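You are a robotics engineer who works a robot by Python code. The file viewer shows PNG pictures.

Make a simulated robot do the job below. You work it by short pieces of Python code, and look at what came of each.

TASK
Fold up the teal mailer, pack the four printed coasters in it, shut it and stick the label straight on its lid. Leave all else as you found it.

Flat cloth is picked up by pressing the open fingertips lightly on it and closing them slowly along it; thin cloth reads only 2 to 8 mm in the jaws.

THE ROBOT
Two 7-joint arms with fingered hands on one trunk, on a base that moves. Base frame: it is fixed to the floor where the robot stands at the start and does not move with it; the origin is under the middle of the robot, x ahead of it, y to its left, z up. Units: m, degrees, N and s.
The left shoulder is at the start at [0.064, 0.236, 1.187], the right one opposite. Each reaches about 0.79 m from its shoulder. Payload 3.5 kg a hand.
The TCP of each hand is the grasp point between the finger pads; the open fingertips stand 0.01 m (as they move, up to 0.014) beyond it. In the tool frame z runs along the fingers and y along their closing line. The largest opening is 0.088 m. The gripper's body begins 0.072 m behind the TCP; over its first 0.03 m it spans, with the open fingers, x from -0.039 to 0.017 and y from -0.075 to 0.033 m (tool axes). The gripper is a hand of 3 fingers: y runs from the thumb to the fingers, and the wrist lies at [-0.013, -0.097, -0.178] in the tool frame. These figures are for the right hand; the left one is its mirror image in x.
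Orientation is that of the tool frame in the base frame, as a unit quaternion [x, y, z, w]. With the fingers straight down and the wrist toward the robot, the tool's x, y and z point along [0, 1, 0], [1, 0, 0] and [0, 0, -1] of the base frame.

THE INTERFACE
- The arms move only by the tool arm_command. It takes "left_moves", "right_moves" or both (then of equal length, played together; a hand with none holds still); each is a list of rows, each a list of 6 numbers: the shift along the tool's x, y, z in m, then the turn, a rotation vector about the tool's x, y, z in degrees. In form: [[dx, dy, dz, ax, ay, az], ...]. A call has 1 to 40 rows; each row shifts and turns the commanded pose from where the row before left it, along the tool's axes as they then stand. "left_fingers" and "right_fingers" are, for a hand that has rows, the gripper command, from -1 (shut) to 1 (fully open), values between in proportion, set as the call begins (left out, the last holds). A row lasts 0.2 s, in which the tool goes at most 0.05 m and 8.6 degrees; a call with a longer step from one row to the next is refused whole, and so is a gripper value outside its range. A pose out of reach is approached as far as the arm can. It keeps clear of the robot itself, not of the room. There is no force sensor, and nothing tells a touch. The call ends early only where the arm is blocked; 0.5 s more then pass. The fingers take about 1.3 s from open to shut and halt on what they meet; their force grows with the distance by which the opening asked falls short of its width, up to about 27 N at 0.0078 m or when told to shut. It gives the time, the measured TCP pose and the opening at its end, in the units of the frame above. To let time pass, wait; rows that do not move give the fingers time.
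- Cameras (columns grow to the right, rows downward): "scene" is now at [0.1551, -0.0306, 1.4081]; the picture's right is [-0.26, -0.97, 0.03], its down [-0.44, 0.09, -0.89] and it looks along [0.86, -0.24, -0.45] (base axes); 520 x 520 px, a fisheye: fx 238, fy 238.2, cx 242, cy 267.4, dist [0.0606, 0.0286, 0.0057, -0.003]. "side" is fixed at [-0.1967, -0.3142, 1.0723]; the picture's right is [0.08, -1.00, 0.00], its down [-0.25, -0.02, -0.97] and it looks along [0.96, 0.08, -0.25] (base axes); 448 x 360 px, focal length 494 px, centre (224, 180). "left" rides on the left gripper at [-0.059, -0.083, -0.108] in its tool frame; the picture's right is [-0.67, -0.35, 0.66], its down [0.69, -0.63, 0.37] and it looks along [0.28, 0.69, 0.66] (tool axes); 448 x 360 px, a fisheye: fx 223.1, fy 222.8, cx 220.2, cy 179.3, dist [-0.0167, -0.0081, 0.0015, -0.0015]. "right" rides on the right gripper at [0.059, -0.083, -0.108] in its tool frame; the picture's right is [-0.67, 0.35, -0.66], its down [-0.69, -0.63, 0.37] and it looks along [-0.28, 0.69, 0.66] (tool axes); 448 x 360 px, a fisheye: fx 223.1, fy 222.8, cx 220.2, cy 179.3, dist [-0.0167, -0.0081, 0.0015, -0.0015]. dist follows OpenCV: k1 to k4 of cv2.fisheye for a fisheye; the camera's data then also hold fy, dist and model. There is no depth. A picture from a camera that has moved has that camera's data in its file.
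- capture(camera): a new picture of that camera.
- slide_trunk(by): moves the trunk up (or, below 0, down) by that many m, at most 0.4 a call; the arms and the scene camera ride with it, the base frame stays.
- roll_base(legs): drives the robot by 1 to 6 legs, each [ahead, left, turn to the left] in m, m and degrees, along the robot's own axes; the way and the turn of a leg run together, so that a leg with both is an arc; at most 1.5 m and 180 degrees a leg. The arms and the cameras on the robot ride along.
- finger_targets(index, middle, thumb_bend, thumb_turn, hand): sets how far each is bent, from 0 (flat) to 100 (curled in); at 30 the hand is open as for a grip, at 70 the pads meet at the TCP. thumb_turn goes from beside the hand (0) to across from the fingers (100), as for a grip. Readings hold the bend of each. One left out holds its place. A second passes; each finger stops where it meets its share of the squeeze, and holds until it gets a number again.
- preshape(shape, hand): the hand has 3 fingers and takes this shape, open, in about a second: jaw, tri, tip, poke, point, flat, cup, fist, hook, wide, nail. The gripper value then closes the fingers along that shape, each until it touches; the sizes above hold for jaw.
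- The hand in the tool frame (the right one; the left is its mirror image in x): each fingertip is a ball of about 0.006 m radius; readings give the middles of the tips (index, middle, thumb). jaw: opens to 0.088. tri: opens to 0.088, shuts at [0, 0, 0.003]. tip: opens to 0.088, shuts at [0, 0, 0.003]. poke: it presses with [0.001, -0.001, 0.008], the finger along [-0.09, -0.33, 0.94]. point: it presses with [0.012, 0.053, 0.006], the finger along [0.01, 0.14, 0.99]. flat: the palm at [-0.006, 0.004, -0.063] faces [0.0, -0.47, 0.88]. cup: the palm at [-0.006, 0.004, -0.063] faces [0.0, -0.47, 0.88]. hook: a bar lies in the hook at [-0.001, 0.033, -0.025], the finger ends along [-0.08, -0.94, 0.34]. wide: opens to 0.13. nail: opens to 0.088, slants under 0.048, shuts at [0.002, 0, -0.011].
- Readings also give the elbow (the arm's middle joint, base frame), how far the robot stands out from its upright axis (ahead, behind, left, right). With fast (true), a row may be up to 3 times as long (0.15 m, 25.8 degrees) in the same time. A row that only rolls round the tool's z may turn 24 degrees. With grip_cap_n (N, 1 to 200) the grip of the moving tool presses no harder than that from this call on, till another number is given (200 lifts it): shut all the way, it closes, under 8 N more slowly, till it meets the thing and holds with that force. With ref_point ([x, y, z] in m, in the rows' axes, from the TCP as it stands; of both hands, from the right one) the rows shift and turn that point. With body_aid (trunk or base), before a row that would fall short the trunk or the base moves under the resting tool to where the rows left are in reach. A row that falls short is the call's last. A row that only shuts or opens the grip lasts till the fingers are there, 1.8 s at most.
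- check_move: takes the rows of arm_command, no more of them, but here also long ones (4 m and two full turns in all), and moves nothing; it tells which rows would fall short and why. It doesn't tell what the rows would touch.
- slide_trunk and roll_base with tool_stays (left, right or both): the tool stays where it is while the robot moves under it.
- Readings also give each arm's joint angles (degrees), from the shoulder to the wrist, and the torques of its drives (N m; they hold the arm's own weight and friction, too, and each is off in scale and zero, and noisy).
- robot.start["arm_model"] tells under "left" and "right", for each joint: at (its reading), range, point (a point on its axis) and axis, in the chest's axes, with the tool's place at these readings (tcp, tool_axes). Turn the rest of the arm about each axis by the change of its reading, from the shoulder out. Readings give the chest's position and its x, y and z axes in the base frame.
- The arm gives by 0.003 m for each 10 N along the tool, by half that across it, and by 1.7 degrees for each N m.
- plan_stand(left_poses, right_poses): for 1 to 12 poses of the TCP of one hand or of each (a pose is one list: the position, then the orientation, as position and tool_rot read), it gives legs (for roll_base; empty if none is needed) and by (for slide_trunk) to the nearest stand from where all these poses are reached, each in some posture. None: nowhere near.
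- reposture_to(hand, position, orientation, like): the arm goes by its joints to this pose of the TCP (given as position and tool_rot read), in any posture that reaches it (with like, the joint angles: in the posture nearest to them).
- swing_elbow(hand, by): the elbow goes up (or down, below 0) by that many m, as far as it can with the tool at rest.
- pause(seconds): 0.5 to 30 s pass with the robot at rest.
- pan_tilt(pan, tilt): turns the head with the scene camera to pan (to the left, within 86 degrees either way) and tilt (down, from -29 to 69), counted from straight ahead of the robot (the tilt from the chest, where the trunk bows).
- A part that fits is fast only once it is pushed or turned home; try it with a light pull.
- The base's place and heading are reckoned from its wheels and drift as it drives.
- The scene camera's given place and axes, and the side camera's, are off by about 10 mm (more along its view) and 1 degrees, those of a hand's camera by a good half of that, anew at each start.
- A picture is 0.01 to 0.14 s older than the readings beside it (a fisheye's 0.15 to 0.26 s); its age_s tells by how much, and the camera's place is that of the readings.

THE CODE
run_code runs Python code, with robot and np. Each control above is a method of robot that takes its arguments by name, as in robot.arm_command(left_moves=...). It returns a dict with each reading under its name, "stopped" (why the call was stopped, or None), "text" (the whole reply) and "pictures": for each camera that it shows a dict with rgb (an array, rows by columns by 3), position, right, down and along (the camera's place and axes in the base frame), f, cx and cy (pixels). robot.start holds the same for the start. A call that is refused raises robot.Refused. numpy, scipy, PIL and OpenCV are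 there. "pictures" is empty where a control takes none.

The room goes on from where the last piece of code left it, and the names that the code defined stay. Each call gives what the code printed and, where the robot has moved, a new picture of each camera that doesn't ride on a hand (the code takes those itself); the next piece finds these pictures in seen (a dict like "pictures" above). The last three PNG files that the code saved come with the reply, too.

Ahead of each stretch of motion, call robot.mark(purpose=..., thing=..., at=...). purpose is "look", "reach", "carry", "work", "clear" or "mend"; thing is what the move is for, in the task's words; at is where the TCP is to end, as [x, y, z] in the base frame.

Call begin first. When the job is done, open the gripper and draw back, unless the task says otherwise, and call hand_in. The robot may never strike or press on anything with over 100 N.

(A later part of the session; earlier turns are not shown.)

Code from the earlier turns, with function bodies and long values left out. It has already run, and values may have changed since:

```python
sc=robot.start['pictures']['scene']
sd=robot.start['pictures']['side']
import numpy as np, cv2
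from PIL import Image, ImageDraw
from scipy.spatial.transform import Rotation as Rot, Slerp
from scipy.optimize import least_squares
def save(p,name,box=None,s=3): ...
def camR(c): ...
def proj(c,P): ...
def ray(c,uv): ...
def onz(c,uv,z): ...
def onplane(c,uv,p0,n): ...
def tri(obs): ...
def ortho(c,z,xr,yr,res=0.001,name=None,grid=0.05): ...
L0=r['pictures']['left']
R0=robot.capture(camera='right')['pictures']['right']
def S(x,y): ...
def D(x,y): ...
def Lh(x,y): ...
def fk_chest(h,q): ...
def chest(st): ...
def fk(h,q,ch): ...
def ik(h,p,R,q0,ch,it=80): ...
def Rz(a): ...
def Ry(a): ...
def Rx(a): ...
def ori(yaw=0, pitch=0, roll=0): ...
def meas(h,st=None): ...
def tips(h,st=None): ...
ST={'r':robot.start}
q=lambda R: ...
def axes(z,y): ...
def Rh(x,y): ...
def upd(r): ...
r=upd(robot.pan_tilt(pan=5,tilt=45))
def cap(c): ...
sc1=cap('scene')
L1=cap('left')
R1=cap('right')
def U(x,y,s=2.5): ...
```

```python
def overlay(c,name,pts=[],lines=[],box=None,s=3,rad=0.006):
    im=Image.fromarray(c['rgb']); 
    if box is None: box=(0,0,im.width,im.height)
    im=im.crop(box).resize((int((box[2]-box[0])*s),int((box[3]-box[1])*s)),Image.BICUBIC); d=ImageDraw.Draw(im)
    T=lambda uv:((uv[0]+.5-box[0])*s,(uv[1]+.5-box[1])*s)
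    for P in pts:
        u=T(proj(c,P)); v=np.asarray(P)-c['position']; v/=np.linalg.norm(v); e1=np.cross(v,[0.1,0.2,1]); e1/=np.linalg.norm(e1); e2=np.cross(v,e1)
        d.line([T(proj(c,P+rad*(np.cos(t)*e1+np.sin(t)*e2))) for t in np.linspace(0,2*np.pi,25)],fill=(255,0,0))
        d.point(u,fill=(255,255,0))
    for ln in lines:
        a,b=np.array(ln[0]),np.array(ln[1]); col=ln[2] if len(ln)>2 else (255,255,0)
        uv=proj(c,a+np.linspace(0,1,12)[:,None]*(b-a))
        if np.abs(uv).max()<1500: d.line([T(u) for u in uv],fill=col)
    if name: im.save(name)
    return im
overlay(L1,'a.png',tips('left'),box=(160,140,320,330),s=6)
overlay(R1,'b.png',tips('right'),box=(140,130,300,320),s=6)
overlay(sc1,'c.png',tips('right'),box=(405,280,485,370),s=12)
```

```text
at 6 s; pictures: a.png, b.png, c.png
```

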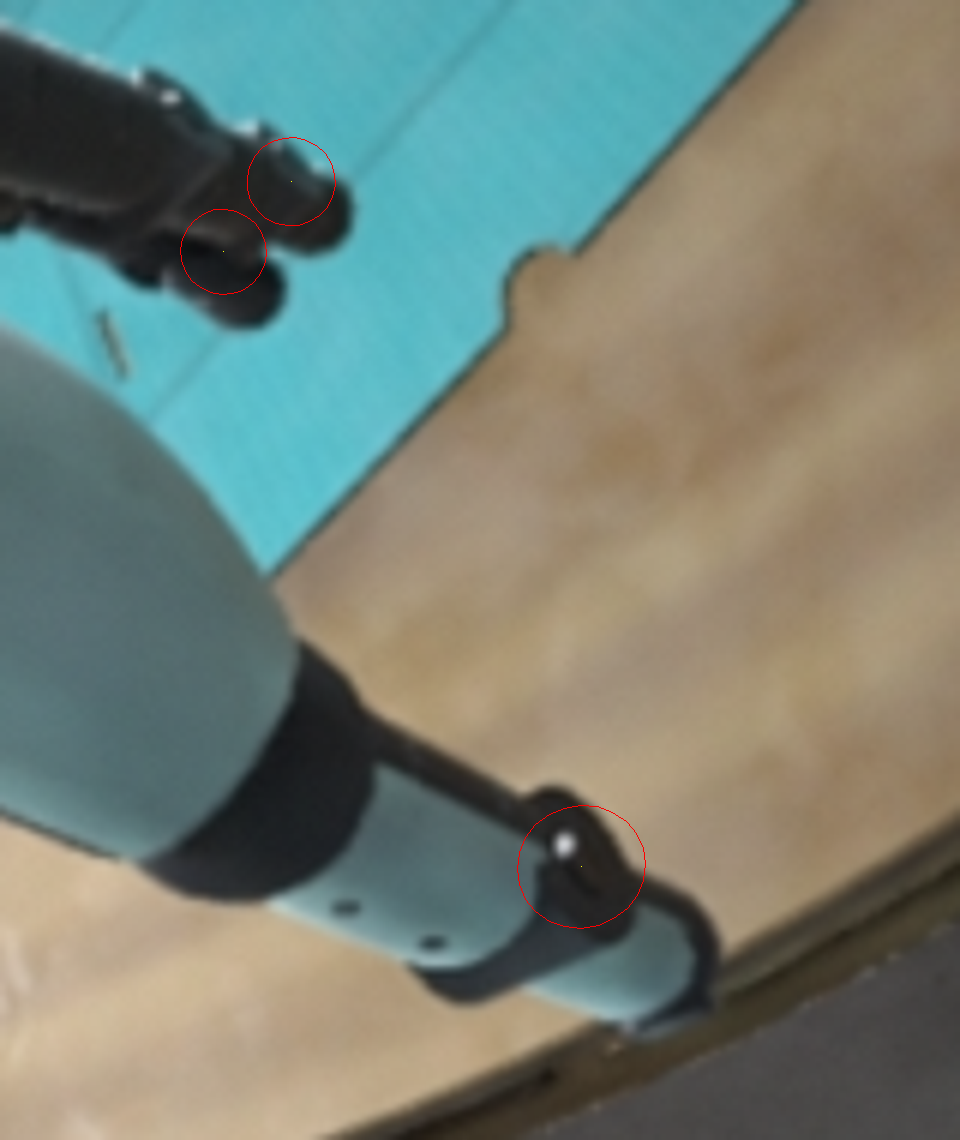

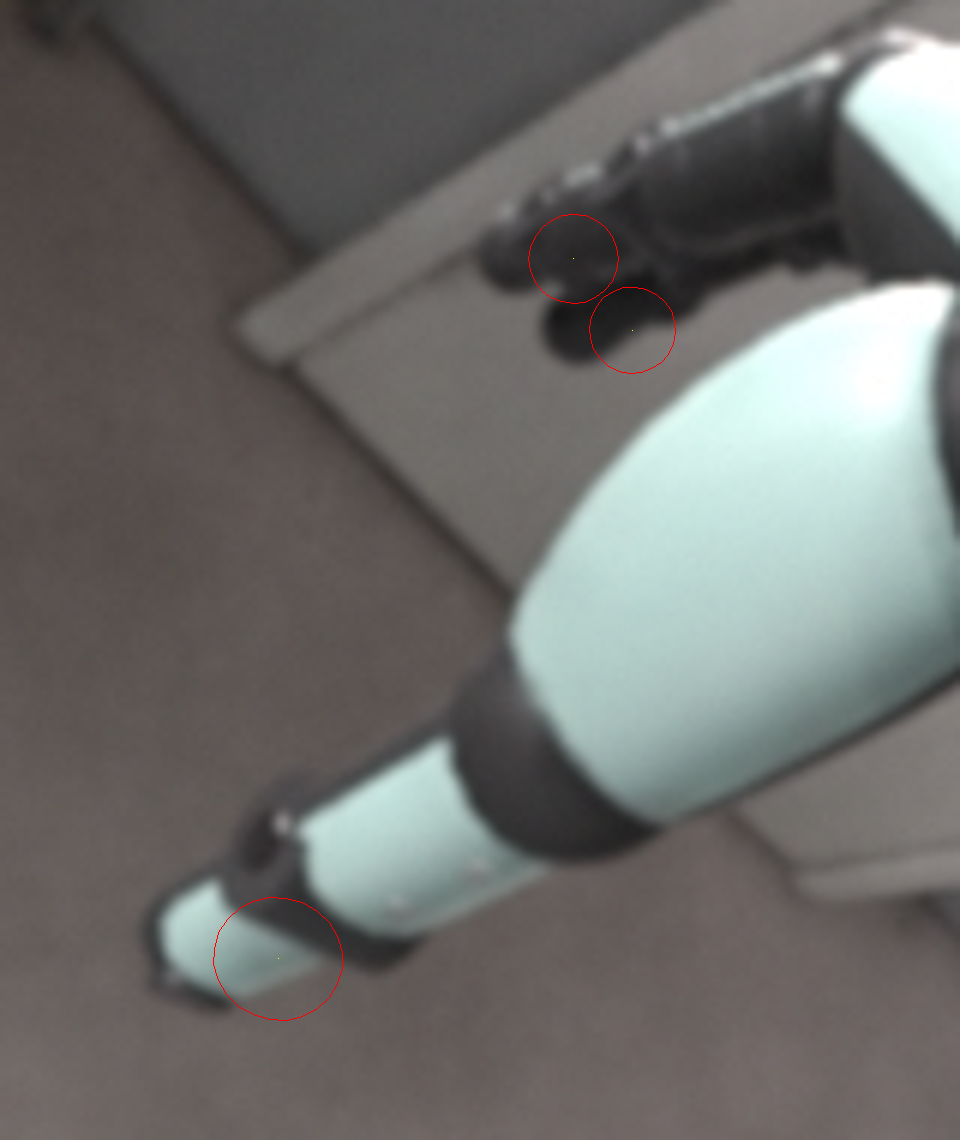

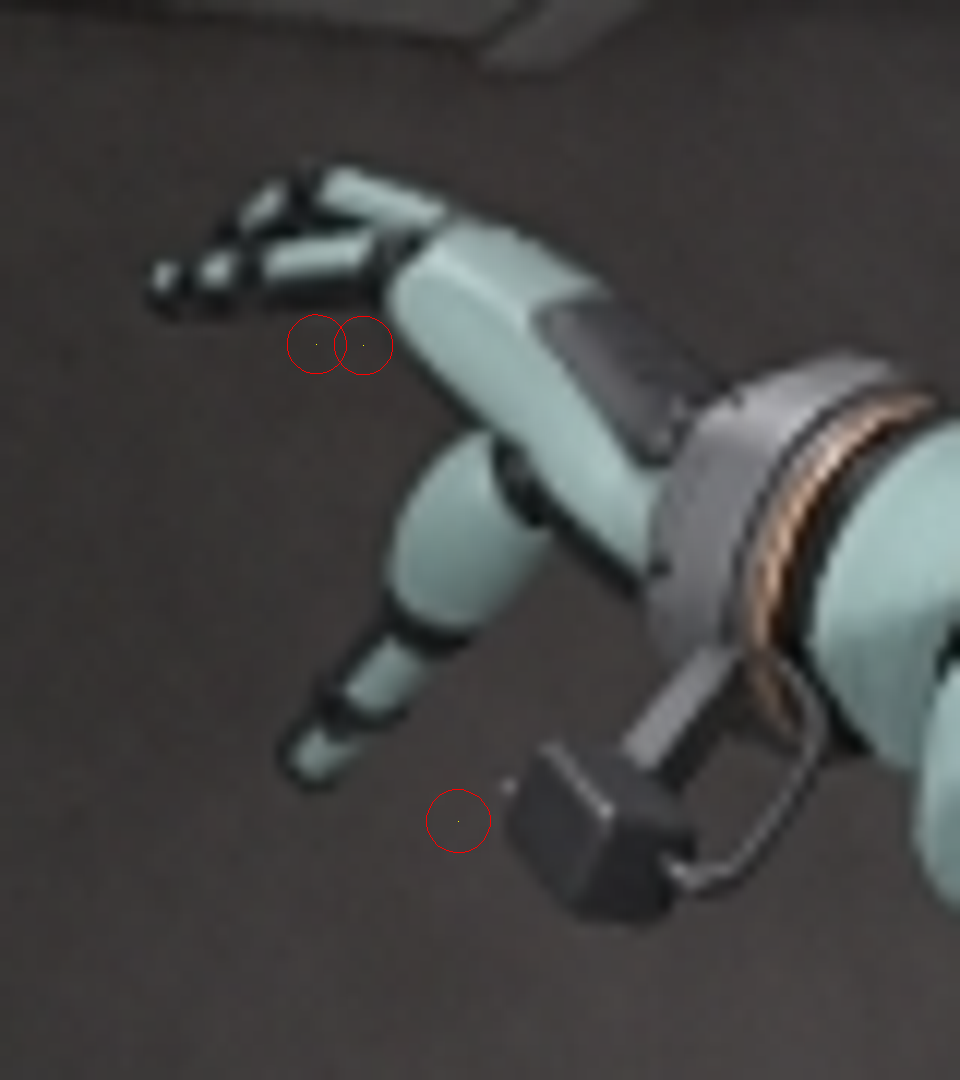

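```python
lib3=r'''
CORR={k:np.zeros(6) for k in ['scene','side','left','right']}
def corr(c,name,x=None):
    x=CORR[name] if x is None else x
    R=camR(c); d=dict(c); d['position']=np.array(c['position'])+R@x[:3]
    R2=R@Rot.from_rotvec(x[3:]).as_matrix(); d['right'],d['down'],d['along']=R2.T
    return d
'''
exec(lib3)
def O(c,x,y,z=0.70,xr=1.25,yr=-0.05,res=0.0007): return tuple(proj(c,[xr-y*res,yr-x*res,z]))
def O0(c,x,y,yr): return O(c,x,y,0.70,1.35,yr,0.001)
def C(x,y,box,s): return (box[0]+x/s-.5,box[1]+y/s-.5)
st1=ST['r']
VIEWS={'sc':(sc,'scene',0),'sd':(sd,'side',0),'L0':(L0,'left',0),'R0':(R0,'right',0),'sc1':(sc1,'scene',1),'L1':(L1,'left',1),'R1':(R1,'right',1)}
KN=[]  # known points
tl=tips('left'); tr=tips('right'); tl0=tips('left',robot.start); tr0=tips('right',robot.start)
for i,uv in enumerate([(309,211),(243,285),(657,958)]): KN.append(('L1',tl[i],C(*uv,(160,140),6),1.0 if i<2 else 2))
for i,uv in enumerate([(522,250),(585,320),(205,945)]): KN.append(('R1',tr[i],C(*uv,(140,130),6),1.0 if i<2 else 2))
KN+= [('sc1',tr[0],C(175,287,(405,280),12),.5),('sc1',tr[2],C(308,760,(405,280),12),.5)]
KN+= [('sd',tr0[0],C(190,570,(335,170),12),.7),('sd',tr0[2],C(445,925,(335,170),12),.7),('sd',tl0[0],C(405,495,(0,95),7),.7),('sd',tl0[1],C(330,505,(0,95),7),.7),('sd',tl0[2],C(100,645,(0,95),7),.7),('sc',tr0[0],S(1313,458),.7),('sc',tr0[2],S(1407,575),.7)]
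FP={ # free points on blank plane
'sRn':{'sc1':O(sc1,717,682),'L1':O(L1,758,680),'R1':U(307,30),'sc':O0(sc,1320,548,0.75),'sd':O0(sd,581,557,0)},
'sRf':{'sc1':O(sc1,707,560),'L1':O(L1,748,549),'R1':U(375,19),'sc':O0(sc,1313,462,0.75)},
'sLf':{'sc1':O(sc1,364,585),'sc':O0(sc,1070,486,0.75),'sd':O0(sd,329,491,0),'R0':Rh(644,221)},
'sLn':{'L1':O(L1,390,712),'sc':O0(sc,1077,573,0.75),'sd':O0(sd,335,580,0),'R0':Rh(607,255)},
'iRn':{'sc1':O(sc1,948,710),'L1':U(818,107),'R1':U(446,180),'sc':O0(sc,1480,568,0.75)},
'iRf':{'sc1':O(sc1,931,495),'L1':U(693,87),'R1':U(528,131),'sc':O0(sc,1470,415,0.75)},
'bRn':{'sc1':O(sc1,729,742),'L1':O(L1,771,742),'R1':U(274,45),'sc':O0(sc,1324,592,0.75),'sd':O0(sd,590,597,0)},
'eRn':{'sc1':O(sc1,841,816),'L1':U(823,208),'R1':U(287,127),'sc':O0(sc,1404,640,0.75)},
'iLn':{'sc':S(853,381),'sd':D(579,729),'L0':Lh(535,191),'R0':Rh(446,136)},
'iLf':{'sc':S(811,274),'sd':D(589,656),'L0':Lh(478,163),'R0':Rh(527,103)},
'eLn':{'sc':O0(sc,1005,677,0.75),'sd':O0(sd,261,681,0),'R0':Rh(475,232)},
'notch':{'sc':O0(sc,1210,664,0.75),'sd':O0(sd,465,668,0),'L1':O(L1,587,854),'R0':O0(R0,463,684,0)},
'tabR':{'sc1':O(sc1,855,1150) if 0 else U(874,905) if 0 else None},
}
FP.pop('tabR')
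def toV(P,ep,odo):
    # P is in epoch-1 (current) coords; epoch 0 coords differ by odometry error
    if ep==1: return P
    return Rz(odo[2])@(P-np.array([0.175,-0.42,0]))+np.array([0.175+odo[0],-0.42+odo[1],0])
names=list(FP)
def ba():
    x0=np.r_[np.concatenate([CORR[k] for k in CORR]),0,0,0,0.70,np.concatenate([onz(VIEWS[list(FP[n])[0]][0],list(FP[n].values())[0],0.7)[:2] for n in names])]
    def res(x):
        cs={k:x[6*i:6*i+6] for i,k in enumerate(CORR)}; odo=x[24:27]; z=x[27]; P=x[28:].reshape(-1,2)
        V={k:corr(v[0],v[1],cs[v[1]]) for k,v in VIEWS.items()}
        r=[]
        for k,c in cs.items():
            s=1 if k in('scene','side') else 0.6
            r+=list(c[:3]/(np.array([.008,.008,.014])*s))+list(c[3:]/np.radians(0.9*s))
        r+=[odo[0]/.01,odo[1]/.01,odo[2]/.7]
        for v,Pk,uv,sg in KN: r+=list((proj(V[v],Pk)-uv)/sg)
        for n,p in zip(names,P):
            for v,uv in FP[n].items(): r+=list((proj(V[v],toV(np.r_[p,z],VIEWS[v][2],odo))-uv)/0.6)
        return np.array(r)
    s=least_squares(res,x0,loss='soft_l1'); return s
s=ba(); x=s.x; print(s.cost); print(np.round(s.fun,1))
for i,k in enumerate(CORR): CORR[k]=x[6*i:6*i+6]; print(k,CORR[k][:3],np.degrees(CORR[k][3:]))
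print('odo',x[24:27],'z',x[27], 'sd z',np.sqrt(np.linalg.inv(s.jac.T@s.jac)[27,27])); print(dict(zip(names,x[28:].reshape(-1,2))))
ortho(corr(sc1,'scene'),x[27],(0.42,1.25),(-0.82,-0.05),0.0007,'a.png')
ortho(corr(L1,'left'),x[27],(0.42,1.25),(-0.82,-0.05),0.0007,'b.png')
```

```text
24.151457563301555
[ 1.   0.1 -0.9 -0.5  1.4  0.4  0.8 -0.3  0.1  0.2 -0.1  0.3 -0.7 -0.9  1.3 -0.2 -0.2  0.8  1.3  0.2 -0.1 -0.3  0.2  0.5  0.   0.2 -0.3  0.9 -0.1
 -0.1 -0.  -1.2 -0.   0.2 -0.2 -0.1  0.   0.6 -0.2  0.1  1.4  0.8 -0.1  0.3 -0.7 -0.2  0.2  0.1  1.8 -0.3 -0.1  0.1 -0.6 -0.5  0.6 -1.  -0.4  0.1
  0.2  0.1  0.1  0.3  0.5 -0.3  0.6 -0.5  0.  -0.1  0.3 -0.1 -0.1  0.2  0.3 -0.4  0.6  0.1  0.  -0.1 -0.5 -0.1 -0.3 -0.6  0.9 -0.1  0.6  0.4 -0.2
  0.1 -0.6  0.4 -0.2 -0.  -0.1 -0.4  1.2  0.   0.8  0.3 -0.3 -0.5  0.4  0.5 -0.4  0.6 -1.  -0.2  0.3  0.6 -0.8  0.3 -0.3 -0.6 -0.8  0.7 -0.7 -0.4
  0.2 -0.2 -2.2  0.1 -0.3 -0.7  0.2  0.3 -0.3  0.5  0.  -0.5 -0.5  0.1 -0.5 -0.2  0.1 -1.6  1.6  0.2  0.3 -0.1  0.6  2.1  0.3  1.1 -0.2  0.3  0.3
 -0.2 -2.5 -0.9  0.   1.1  0.8 -0.6 -0.1 -0.4  0.1]
scene [ 0.0077  0.0012 -0.013 ] [-0.4639  1.276   0.3282]
side [ 0.0066 -0.0026  0.0011] [ 0.1934 -0.0558  0.2294]
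left [-0.0033 -0.0044  0.0112] [-0.1006 -0.0999  0.4277]
right [ 0.0063  0.0008 -0.0007] [-0.1693  0.1103  0.2652]
odo [ 0.0004  0.0023 -0.1969] z 0.7212499994177154 sd z 0.0018906074484362205
{'sRn': array([ 0.7505, -0.5733]), 'sRf': array([ 0.8334, -0.5672]), 'sLf': array([ 0.8177, -0.3332]), 'sLn': array([ 0.7326, -0.3395]), 'iRn': array([ 0.7313, -0.7326]), 'iRf': array([ 0.877 , -0.7214]), 'bRn': array([ 0.7115, -0.5818]), 'eRn': array([ 0.6628, -0.6576]), 'iLn': array([ 0.6893, -0.1855]), 'iLf': array([ 0.8309, -0.1728]), 'eLn': array([ 0.6329, -0.2693]), 'notch': array([ 0.6427, -0.4645])}
at 6 s; pictures: a.png, b.png
```

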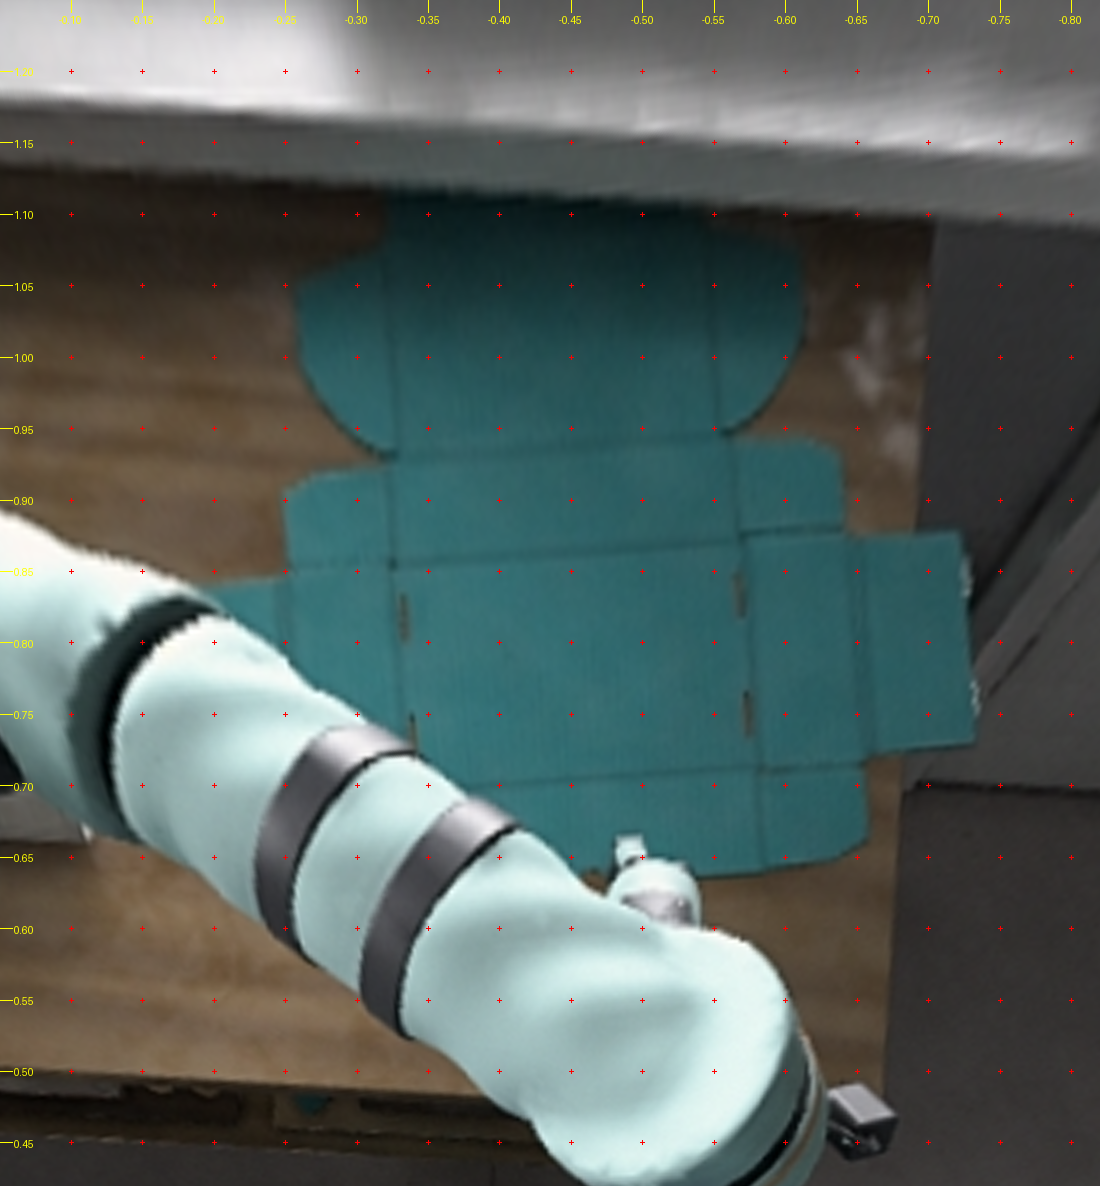

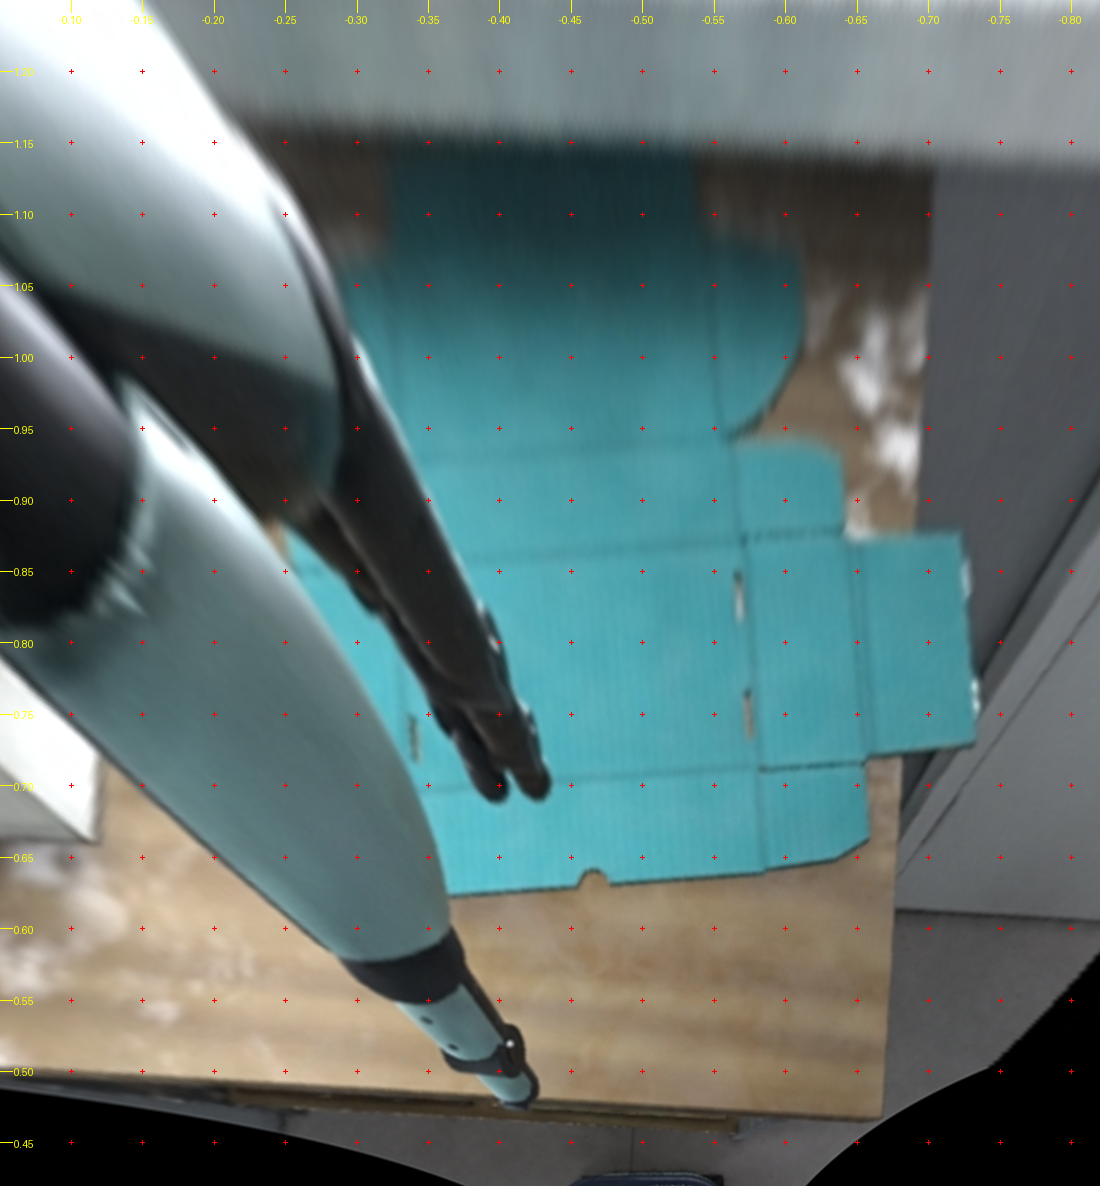

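```python
lib4=r'''
CMD={}
def sync(h): CMD[h]=meas(h)
def cap(c): 
    p=robot.capture(camera=c)['pictures'][c]; RAW[c]=p; return corr(p,c)
RAW={}
def seg_n(a,b,v,w):
    return max(np.linalg.norm(b[0]-a[0])/v, np.degrees(Rot.from_matrix(a[1].T@b[1]).magnitude())/w)
def sample(start,wps,v,w,smooth=0):
    # wps: list of (p,R[,v]); returns function t->pose and total duration in rows
    P=[start]+[(np.array(x[0],float),x[1]) for x in wps]
    T=[0]
    for i,x in enumerate(wps):
        vv=x[2] if len(x)>2 else v
        T.append(T[-1]+max(seg_n(P[i],P[i+1],vv,w),1e-6))
    T=np.array(T); pos=np.array([p[0] for p in P]); sl=Slerp(T,Rot.from_matrix([p[1] for p in P]))
    def f(t):
        t=min(max(t,0),T[-1]); return np.array([np.interp(t,T,pos[:,k]) for k in range(3)]),sl(t).as_matrix()
    return f,T[-1]
def rows_from(start,poses):
    rows=[]; a=start
    for b in poses:
        rows.append([float(x) for x in np.r_[a[1].T@(b[0]-a[0]),np.degrees(Rot.from_matrix(a[1].T@b[1]).as_rotvec())]]); a=b
    return rows
def plan(left=None,right=None,v=0.04,w=8.0,stretch=True,pad=0):
    F={}
    for h,wps in (('left',left),('right',right)):
        if wps: F[h]=sample(CMD[h],wps,v,w)
    n=max(1,int(np.ceil(max(T for f,T in F.values())-1e-6)))
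    out={}
    for h,(f,T) in F.items():
        m=n if stretch else max(1,int(np.ceil(T-1e-6)))
        out[h]=[f(T*min(1,(i+1)/m)) for i in range(n+pad)]
    return out
def check(pl):
    kw={h+'_moves':rows_from(CMD[h],ps)[:40] for h,ps in pl.items()}
    r=robot.check_move(**kw); print(r['text']); return r
def run(pl,lf=None,rf=None,quiet=False,**extra):
    n=len(next(iter(pl.values())))
    for i in range(0,n,40):
        kw={h+'_moves':rows_from(CMD[h],ps[i:i+40]) for h,ps in pl.items()}
        if lf is not None and i==0: kw['left_fingers']=float(lf)
        if rf is not None and i==0: kw['right_fingers']=float(rf)
        r=upd(robot.arm_command(**kw,**extra))
        for h,ps in pl.items(): CMD[h]=ps[i:i+40][-1]
        if r.get('stopped'):
            print(r['text']); 
            for h in pl: sync(h)
            break
    if not quiet:
        for h in pl: rep(h)
    return r
def go(left=None,right=None,v=0.04,w=8.0,lf=None,rf=None,stretch=True,pad=0,quiet=False,**extra):
    return run(plan(left,right,v,w,stretch,pad),lf,rf,quiet,**extra)
def rep(h):
    p,R=meas(h); r=ST['r']
    print('%s t=%.1f p'%(h,r['time']),p,'err mm',np.round((p-CMD[h][0])*1e3,1),'rot',np.round(np.degrees(Rot.from_matrix(R@CMD[h][1].T).as_rotvec()),1),'gap',r[h+'_finger_gap'],'bend',r[h+'_bend'],'q',np.round(r[h+'_joint angles']).astype(int).tolist())
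def gapval(g): return 2*g/0.088-1
def ikpath(h,poses,q=None,every=1):
    q=ST['r'][h+'_joint angles'] if q is None else q; ch=chest(ST['r'])
    for i,(p,R) in enumerate(poses):
        q,e,a,pts=ik(h,np.array(p),R,q,ch,100)
        if i%every==0 or i==len(poses)-1: print(np.round(p,3),np.round(q).astype(int),round(e,3),round(a,1),'elbow',pts[3].round(2))
    return q
BOX={'p':np.array([0.7835,-0.4533,0.7212]),'R':Rz(4.3)}
def B(x,y,z=0): return BOX['p']+BOX['R']@np.array([x,y,z],float)
def BR(R): return BOX['R']@R
def toB(P): return (np.asarray(P)-BOX['p'])@BOX['R']
quat=lambda R: Rot.from_matrix(R).as_quat().tolist()
'''
exec(lib4); open('lib4.py','w').write(lib3+lib4)
sync('left'); sync('right')
pl=plan(left=[(B(-0.035,0,0.06),BR(ori(-55)))])
check(pl); qq=ikpath('left',pl['left'],every=2)
ikpath('left',[(B(-0.035,0,0.06),BR(ori(-55))),([0.54,-0.525,0.73],ori(-58)),([0.575,-0.525,0.73],ori(-90))],q=qq)
print()
ikpath('left',[(B(-0.035,0,0.06),BR(ori(-55))),([0.54,-0.525,0.73],ori(-58)),([0.575,-0.525,0.73],ori(-90))],q=[55,25,-50,70,70,-60,10])
```

```text
left hand would fall short: row 4, 5, 6, 7 (row 4: joint 5, 7 at its end (1 is at the shoulder); short by 0.008 m and 2.0 degrees; another posture of the arm reaches the last pose; with body_aid the robot looks for a place from which the rows are in reach)
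left fingertips at the last pose, as now bent (base frame): [[0.775, -0.495, 0.781], [0.786, -0.487, 0.78], [0.716, -0.415, 0.782]]
[ 0.546 -0.476  0.841] [  81   20  -73  124  160  141 -134] 0.0 0.0 elbow [ 0.56 -0.19  0.98]
[ 0.614 -0.47   0.821] [  60   19  -53  116  159  122 -164] 0.0 0.0 elbow [ 0.5  -0.16  0.89]
[ 0.681 -0.463  0.801] [  51   16  -37  104  162  101 -172] 0.044 19.4 elbow [ 0.47 -0.16  0.86]
[ 0.749 -0.456  0.781] [  50   18  -28   92  163   81 -172] 0.118 40.9 elbow [ 0.47 -0.14  0.86]
[ 0.749 -0.456  0.781] [  50   18  -28   92  163   81 -172] 0.118 40.9 elbow [ 0.47 -0.14  0.86]
[ 0.54  -0.525  0.73 ] [  44   15  -57  112  163   90 -172] 0.05 17.4 elbow [ 0.43 -0.15  0.83]
[ 0.575 -0.525  0.73 ] [  45   20  -57  112  163   73 -172] 0.069 46.3 elbow [ 0.44 -0.13  0.84]

[ 0.749 -0.456  0.781] [ 67  23 -48  82  70 -74  29] 0.0 0.0 elbow [ 0.53 -0.14  0.93]
[ 0.54  -0.525  0.73 ] [ 52  17 -64 110  51 -86  55] 0.0 0.0 elbow [ 0.47 -0.16  0.85]
[ 0.575 -0.525  0.73 ] [ 65  22 -66  96  80 -66   6] 0.0 0.0 elbow [ 0.52 -0.15  0.91]
at 6 s; pictures: scene, side
```

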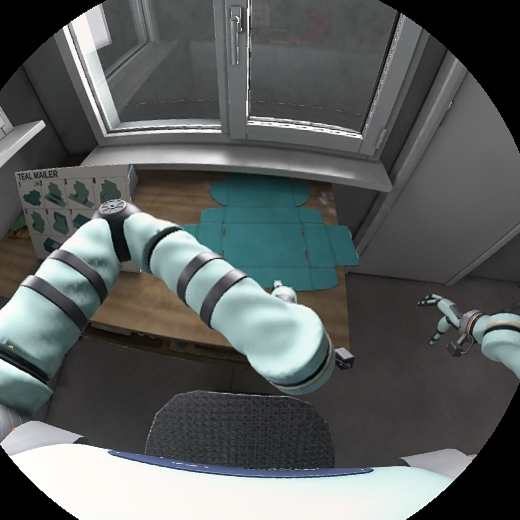

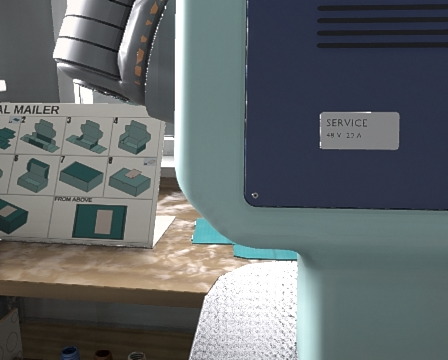

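```python
ch=chest(ST['r']); q0=np.array(ST['r']['left_joint angles'])
tp,tR=B(-0.035,0,0.09),BR(ori(-55))
q1,e,a,pts=ik('left',tp,tR,[70,25,-52,85,70,-74,29],ch); print(q1,e)
for t in np.linspace(0,1,11):
    p,R,pts,_=fk('left',q0+(q1-q0)*t,ch); print(round(t,1),p.round(3),'z',R[:,2].round(2),'elbow',pts[3].round(2),'wrist',pts[6].round(2))
```

```text
[ 70.782   25.8534 -50.1925  83.9413  74.5626 -75.9799  32.6794] 1.6509295933931307e-06
0.0 [ 0.511 -0.478  0.854] z [-0. -0. -1.] elbow [ 0.57 -0.22  1.02] wrist [ 0.45 -0.47  0.99]
0.1 [ 0.582 -0.544  0.906] z [ 0.27 -0.37 -0.89] elbow [ 0.56 -0.21  1.01] wrist [ 0.48 -0.49  1.  ]
0.2 [ 0.628 -0.589  0.979] z [ 0.44 -0.65 -0.62] elbow [ 0.56 -0.21  1.  ] wrist [ 0.52 -0.5   1.02]
0.3 [ 0.644 -0.616  1.05 ] z [ 0.45 -0.83 -0.32] elbow [ 0.56 -0.2   1.  ] wrist [ 0.54 -0.51  1.04]
0.4 [ 0.636 -0.631  1.096] z [ 0.33 -0.94 -0.12] elbow [ 0.56 -0.19  0.99] wrist [ 0.56 -0.51  1.05]
0.5 [ 0.618 -0.642  1.106] z [ 0.15 -0.99 -0.09] elbow [ 0.56 -0.18  0.98] wrist [ 0.58 -0.51  1.05]
0.6 [ 0.608 -0.647  1.077] z [-0.   -0.97 -0.23] elbow [ 0.55 -0.17  0.98] wrist [ 0.6  -0.5   1.04]
0.7 [ 0.618 -0.64   1.017] z [-0.06 -0.87 -0.48] elbow [ 0.55 -0.16  0.97] wrist [ 0.62 -0.49  1.02]
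0.8 [ 0.651 -0.61   0.942] z [-0.05 -0.67 -0.74] elbow [ 0.55 -0.15  0.96] wrist [ 0.65 -0.47  1.  ]
0.9 [ 0.699 -0.549  0.868] z [-0.01 -0.36 -0.93] elbow [ 0.54 -0.15  0.96] wrist [ 0.69 -0.44  0.97]
1.0 [ 0.749 -0.456  0.811] z [ 0. -0. -1.] elbow [ 0.54 -0.14  0.95] wrist [ 0.72 -0.4   0.95]
at 6 s; pictures: none, as the robot has not moved
```

```python
robot.mark(purpose='reach',thing='teal mailer',at=B(-0.035,0,0.01).tolist())
try:
    r=upd(robot.reposture_to(hand='left',position=tp.tolist(),orientation=quat(tR),like=q1.tolist()))
    CMD['left']=(tp,tR); rep('left')
except robot.Refused as e: print('refused',e)
sc2=cap('scene'); L2=cap('left'); raw2=dict(RAW); st2=ST['r']
overlay(sc2,'a.png',tips('left'),box=(130,150,390,350),s=5)
save(L2,'b.png',None,2.5)
```

```text
left t=11.2 p [ 0.7488 -0.4572  0.8117] err mm [ 0.2 -1.3  0.5] rot [ 0.1  0.1 -0. ] gap 0.0881 bend [30.0, 30.0, 30.0, 97.0] q [71, 26, -50, 85, 75, -77, 34]
at 11 s; pictures: scene, side, a.png, b.png
```

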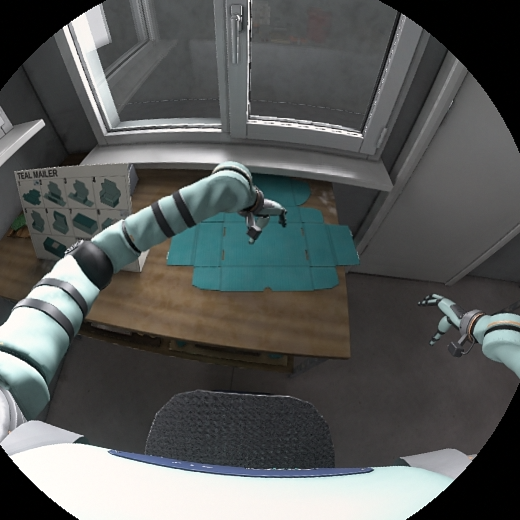

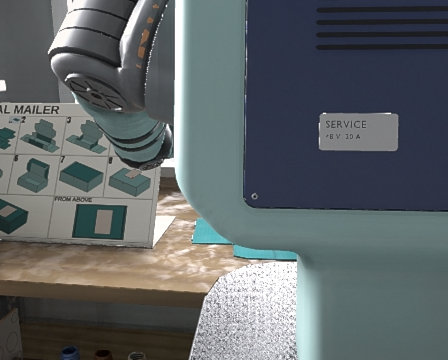

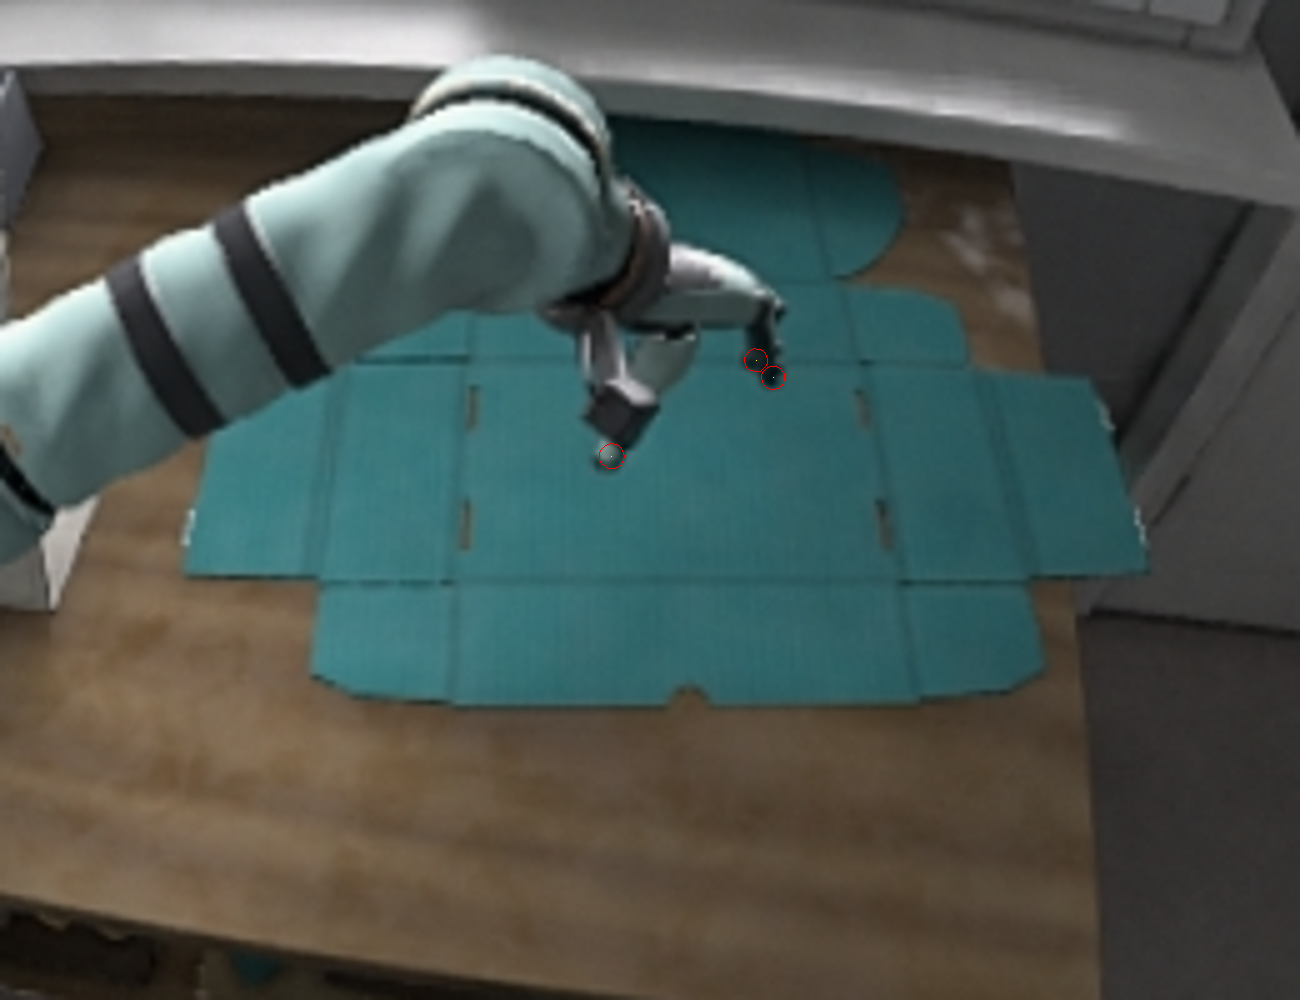

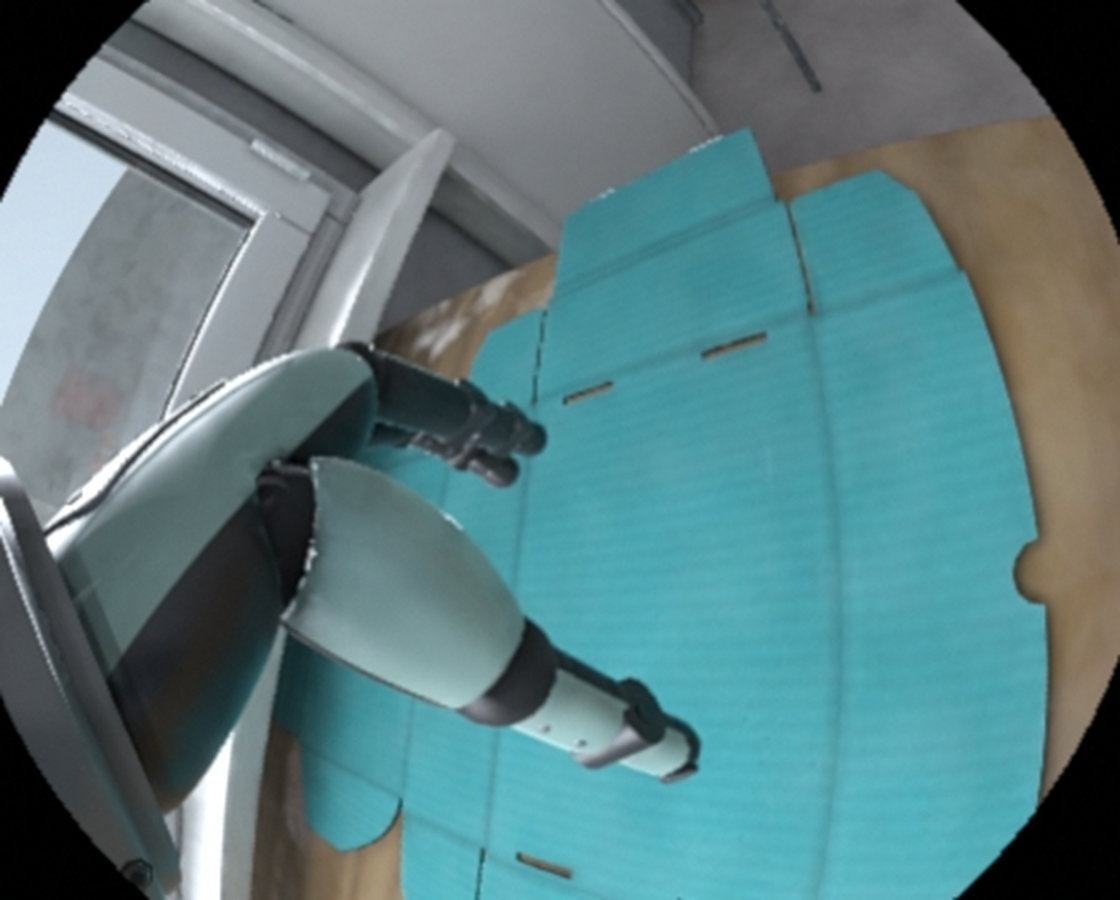

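```python
def orthoB(c,name,xr=(-0.18,0.40),yr=(-0.3,0.3),res=0.0005,z=0,grid=0.02):
    d=dict(c); R=camR(c); d['position']=toB(c['position']); d['right'],d['down'],d['along']=(BOX['R'].T@R).T
    return ortho(d,z,xr,yr,res,name,grid)
orthoB(L2,'a.png'); orthoB(sc2,'b.png'); orthoB(corr(L1,'left'),'c.png')
```

```text
at 11 s; pictures: a.png, b.png, c.png
```

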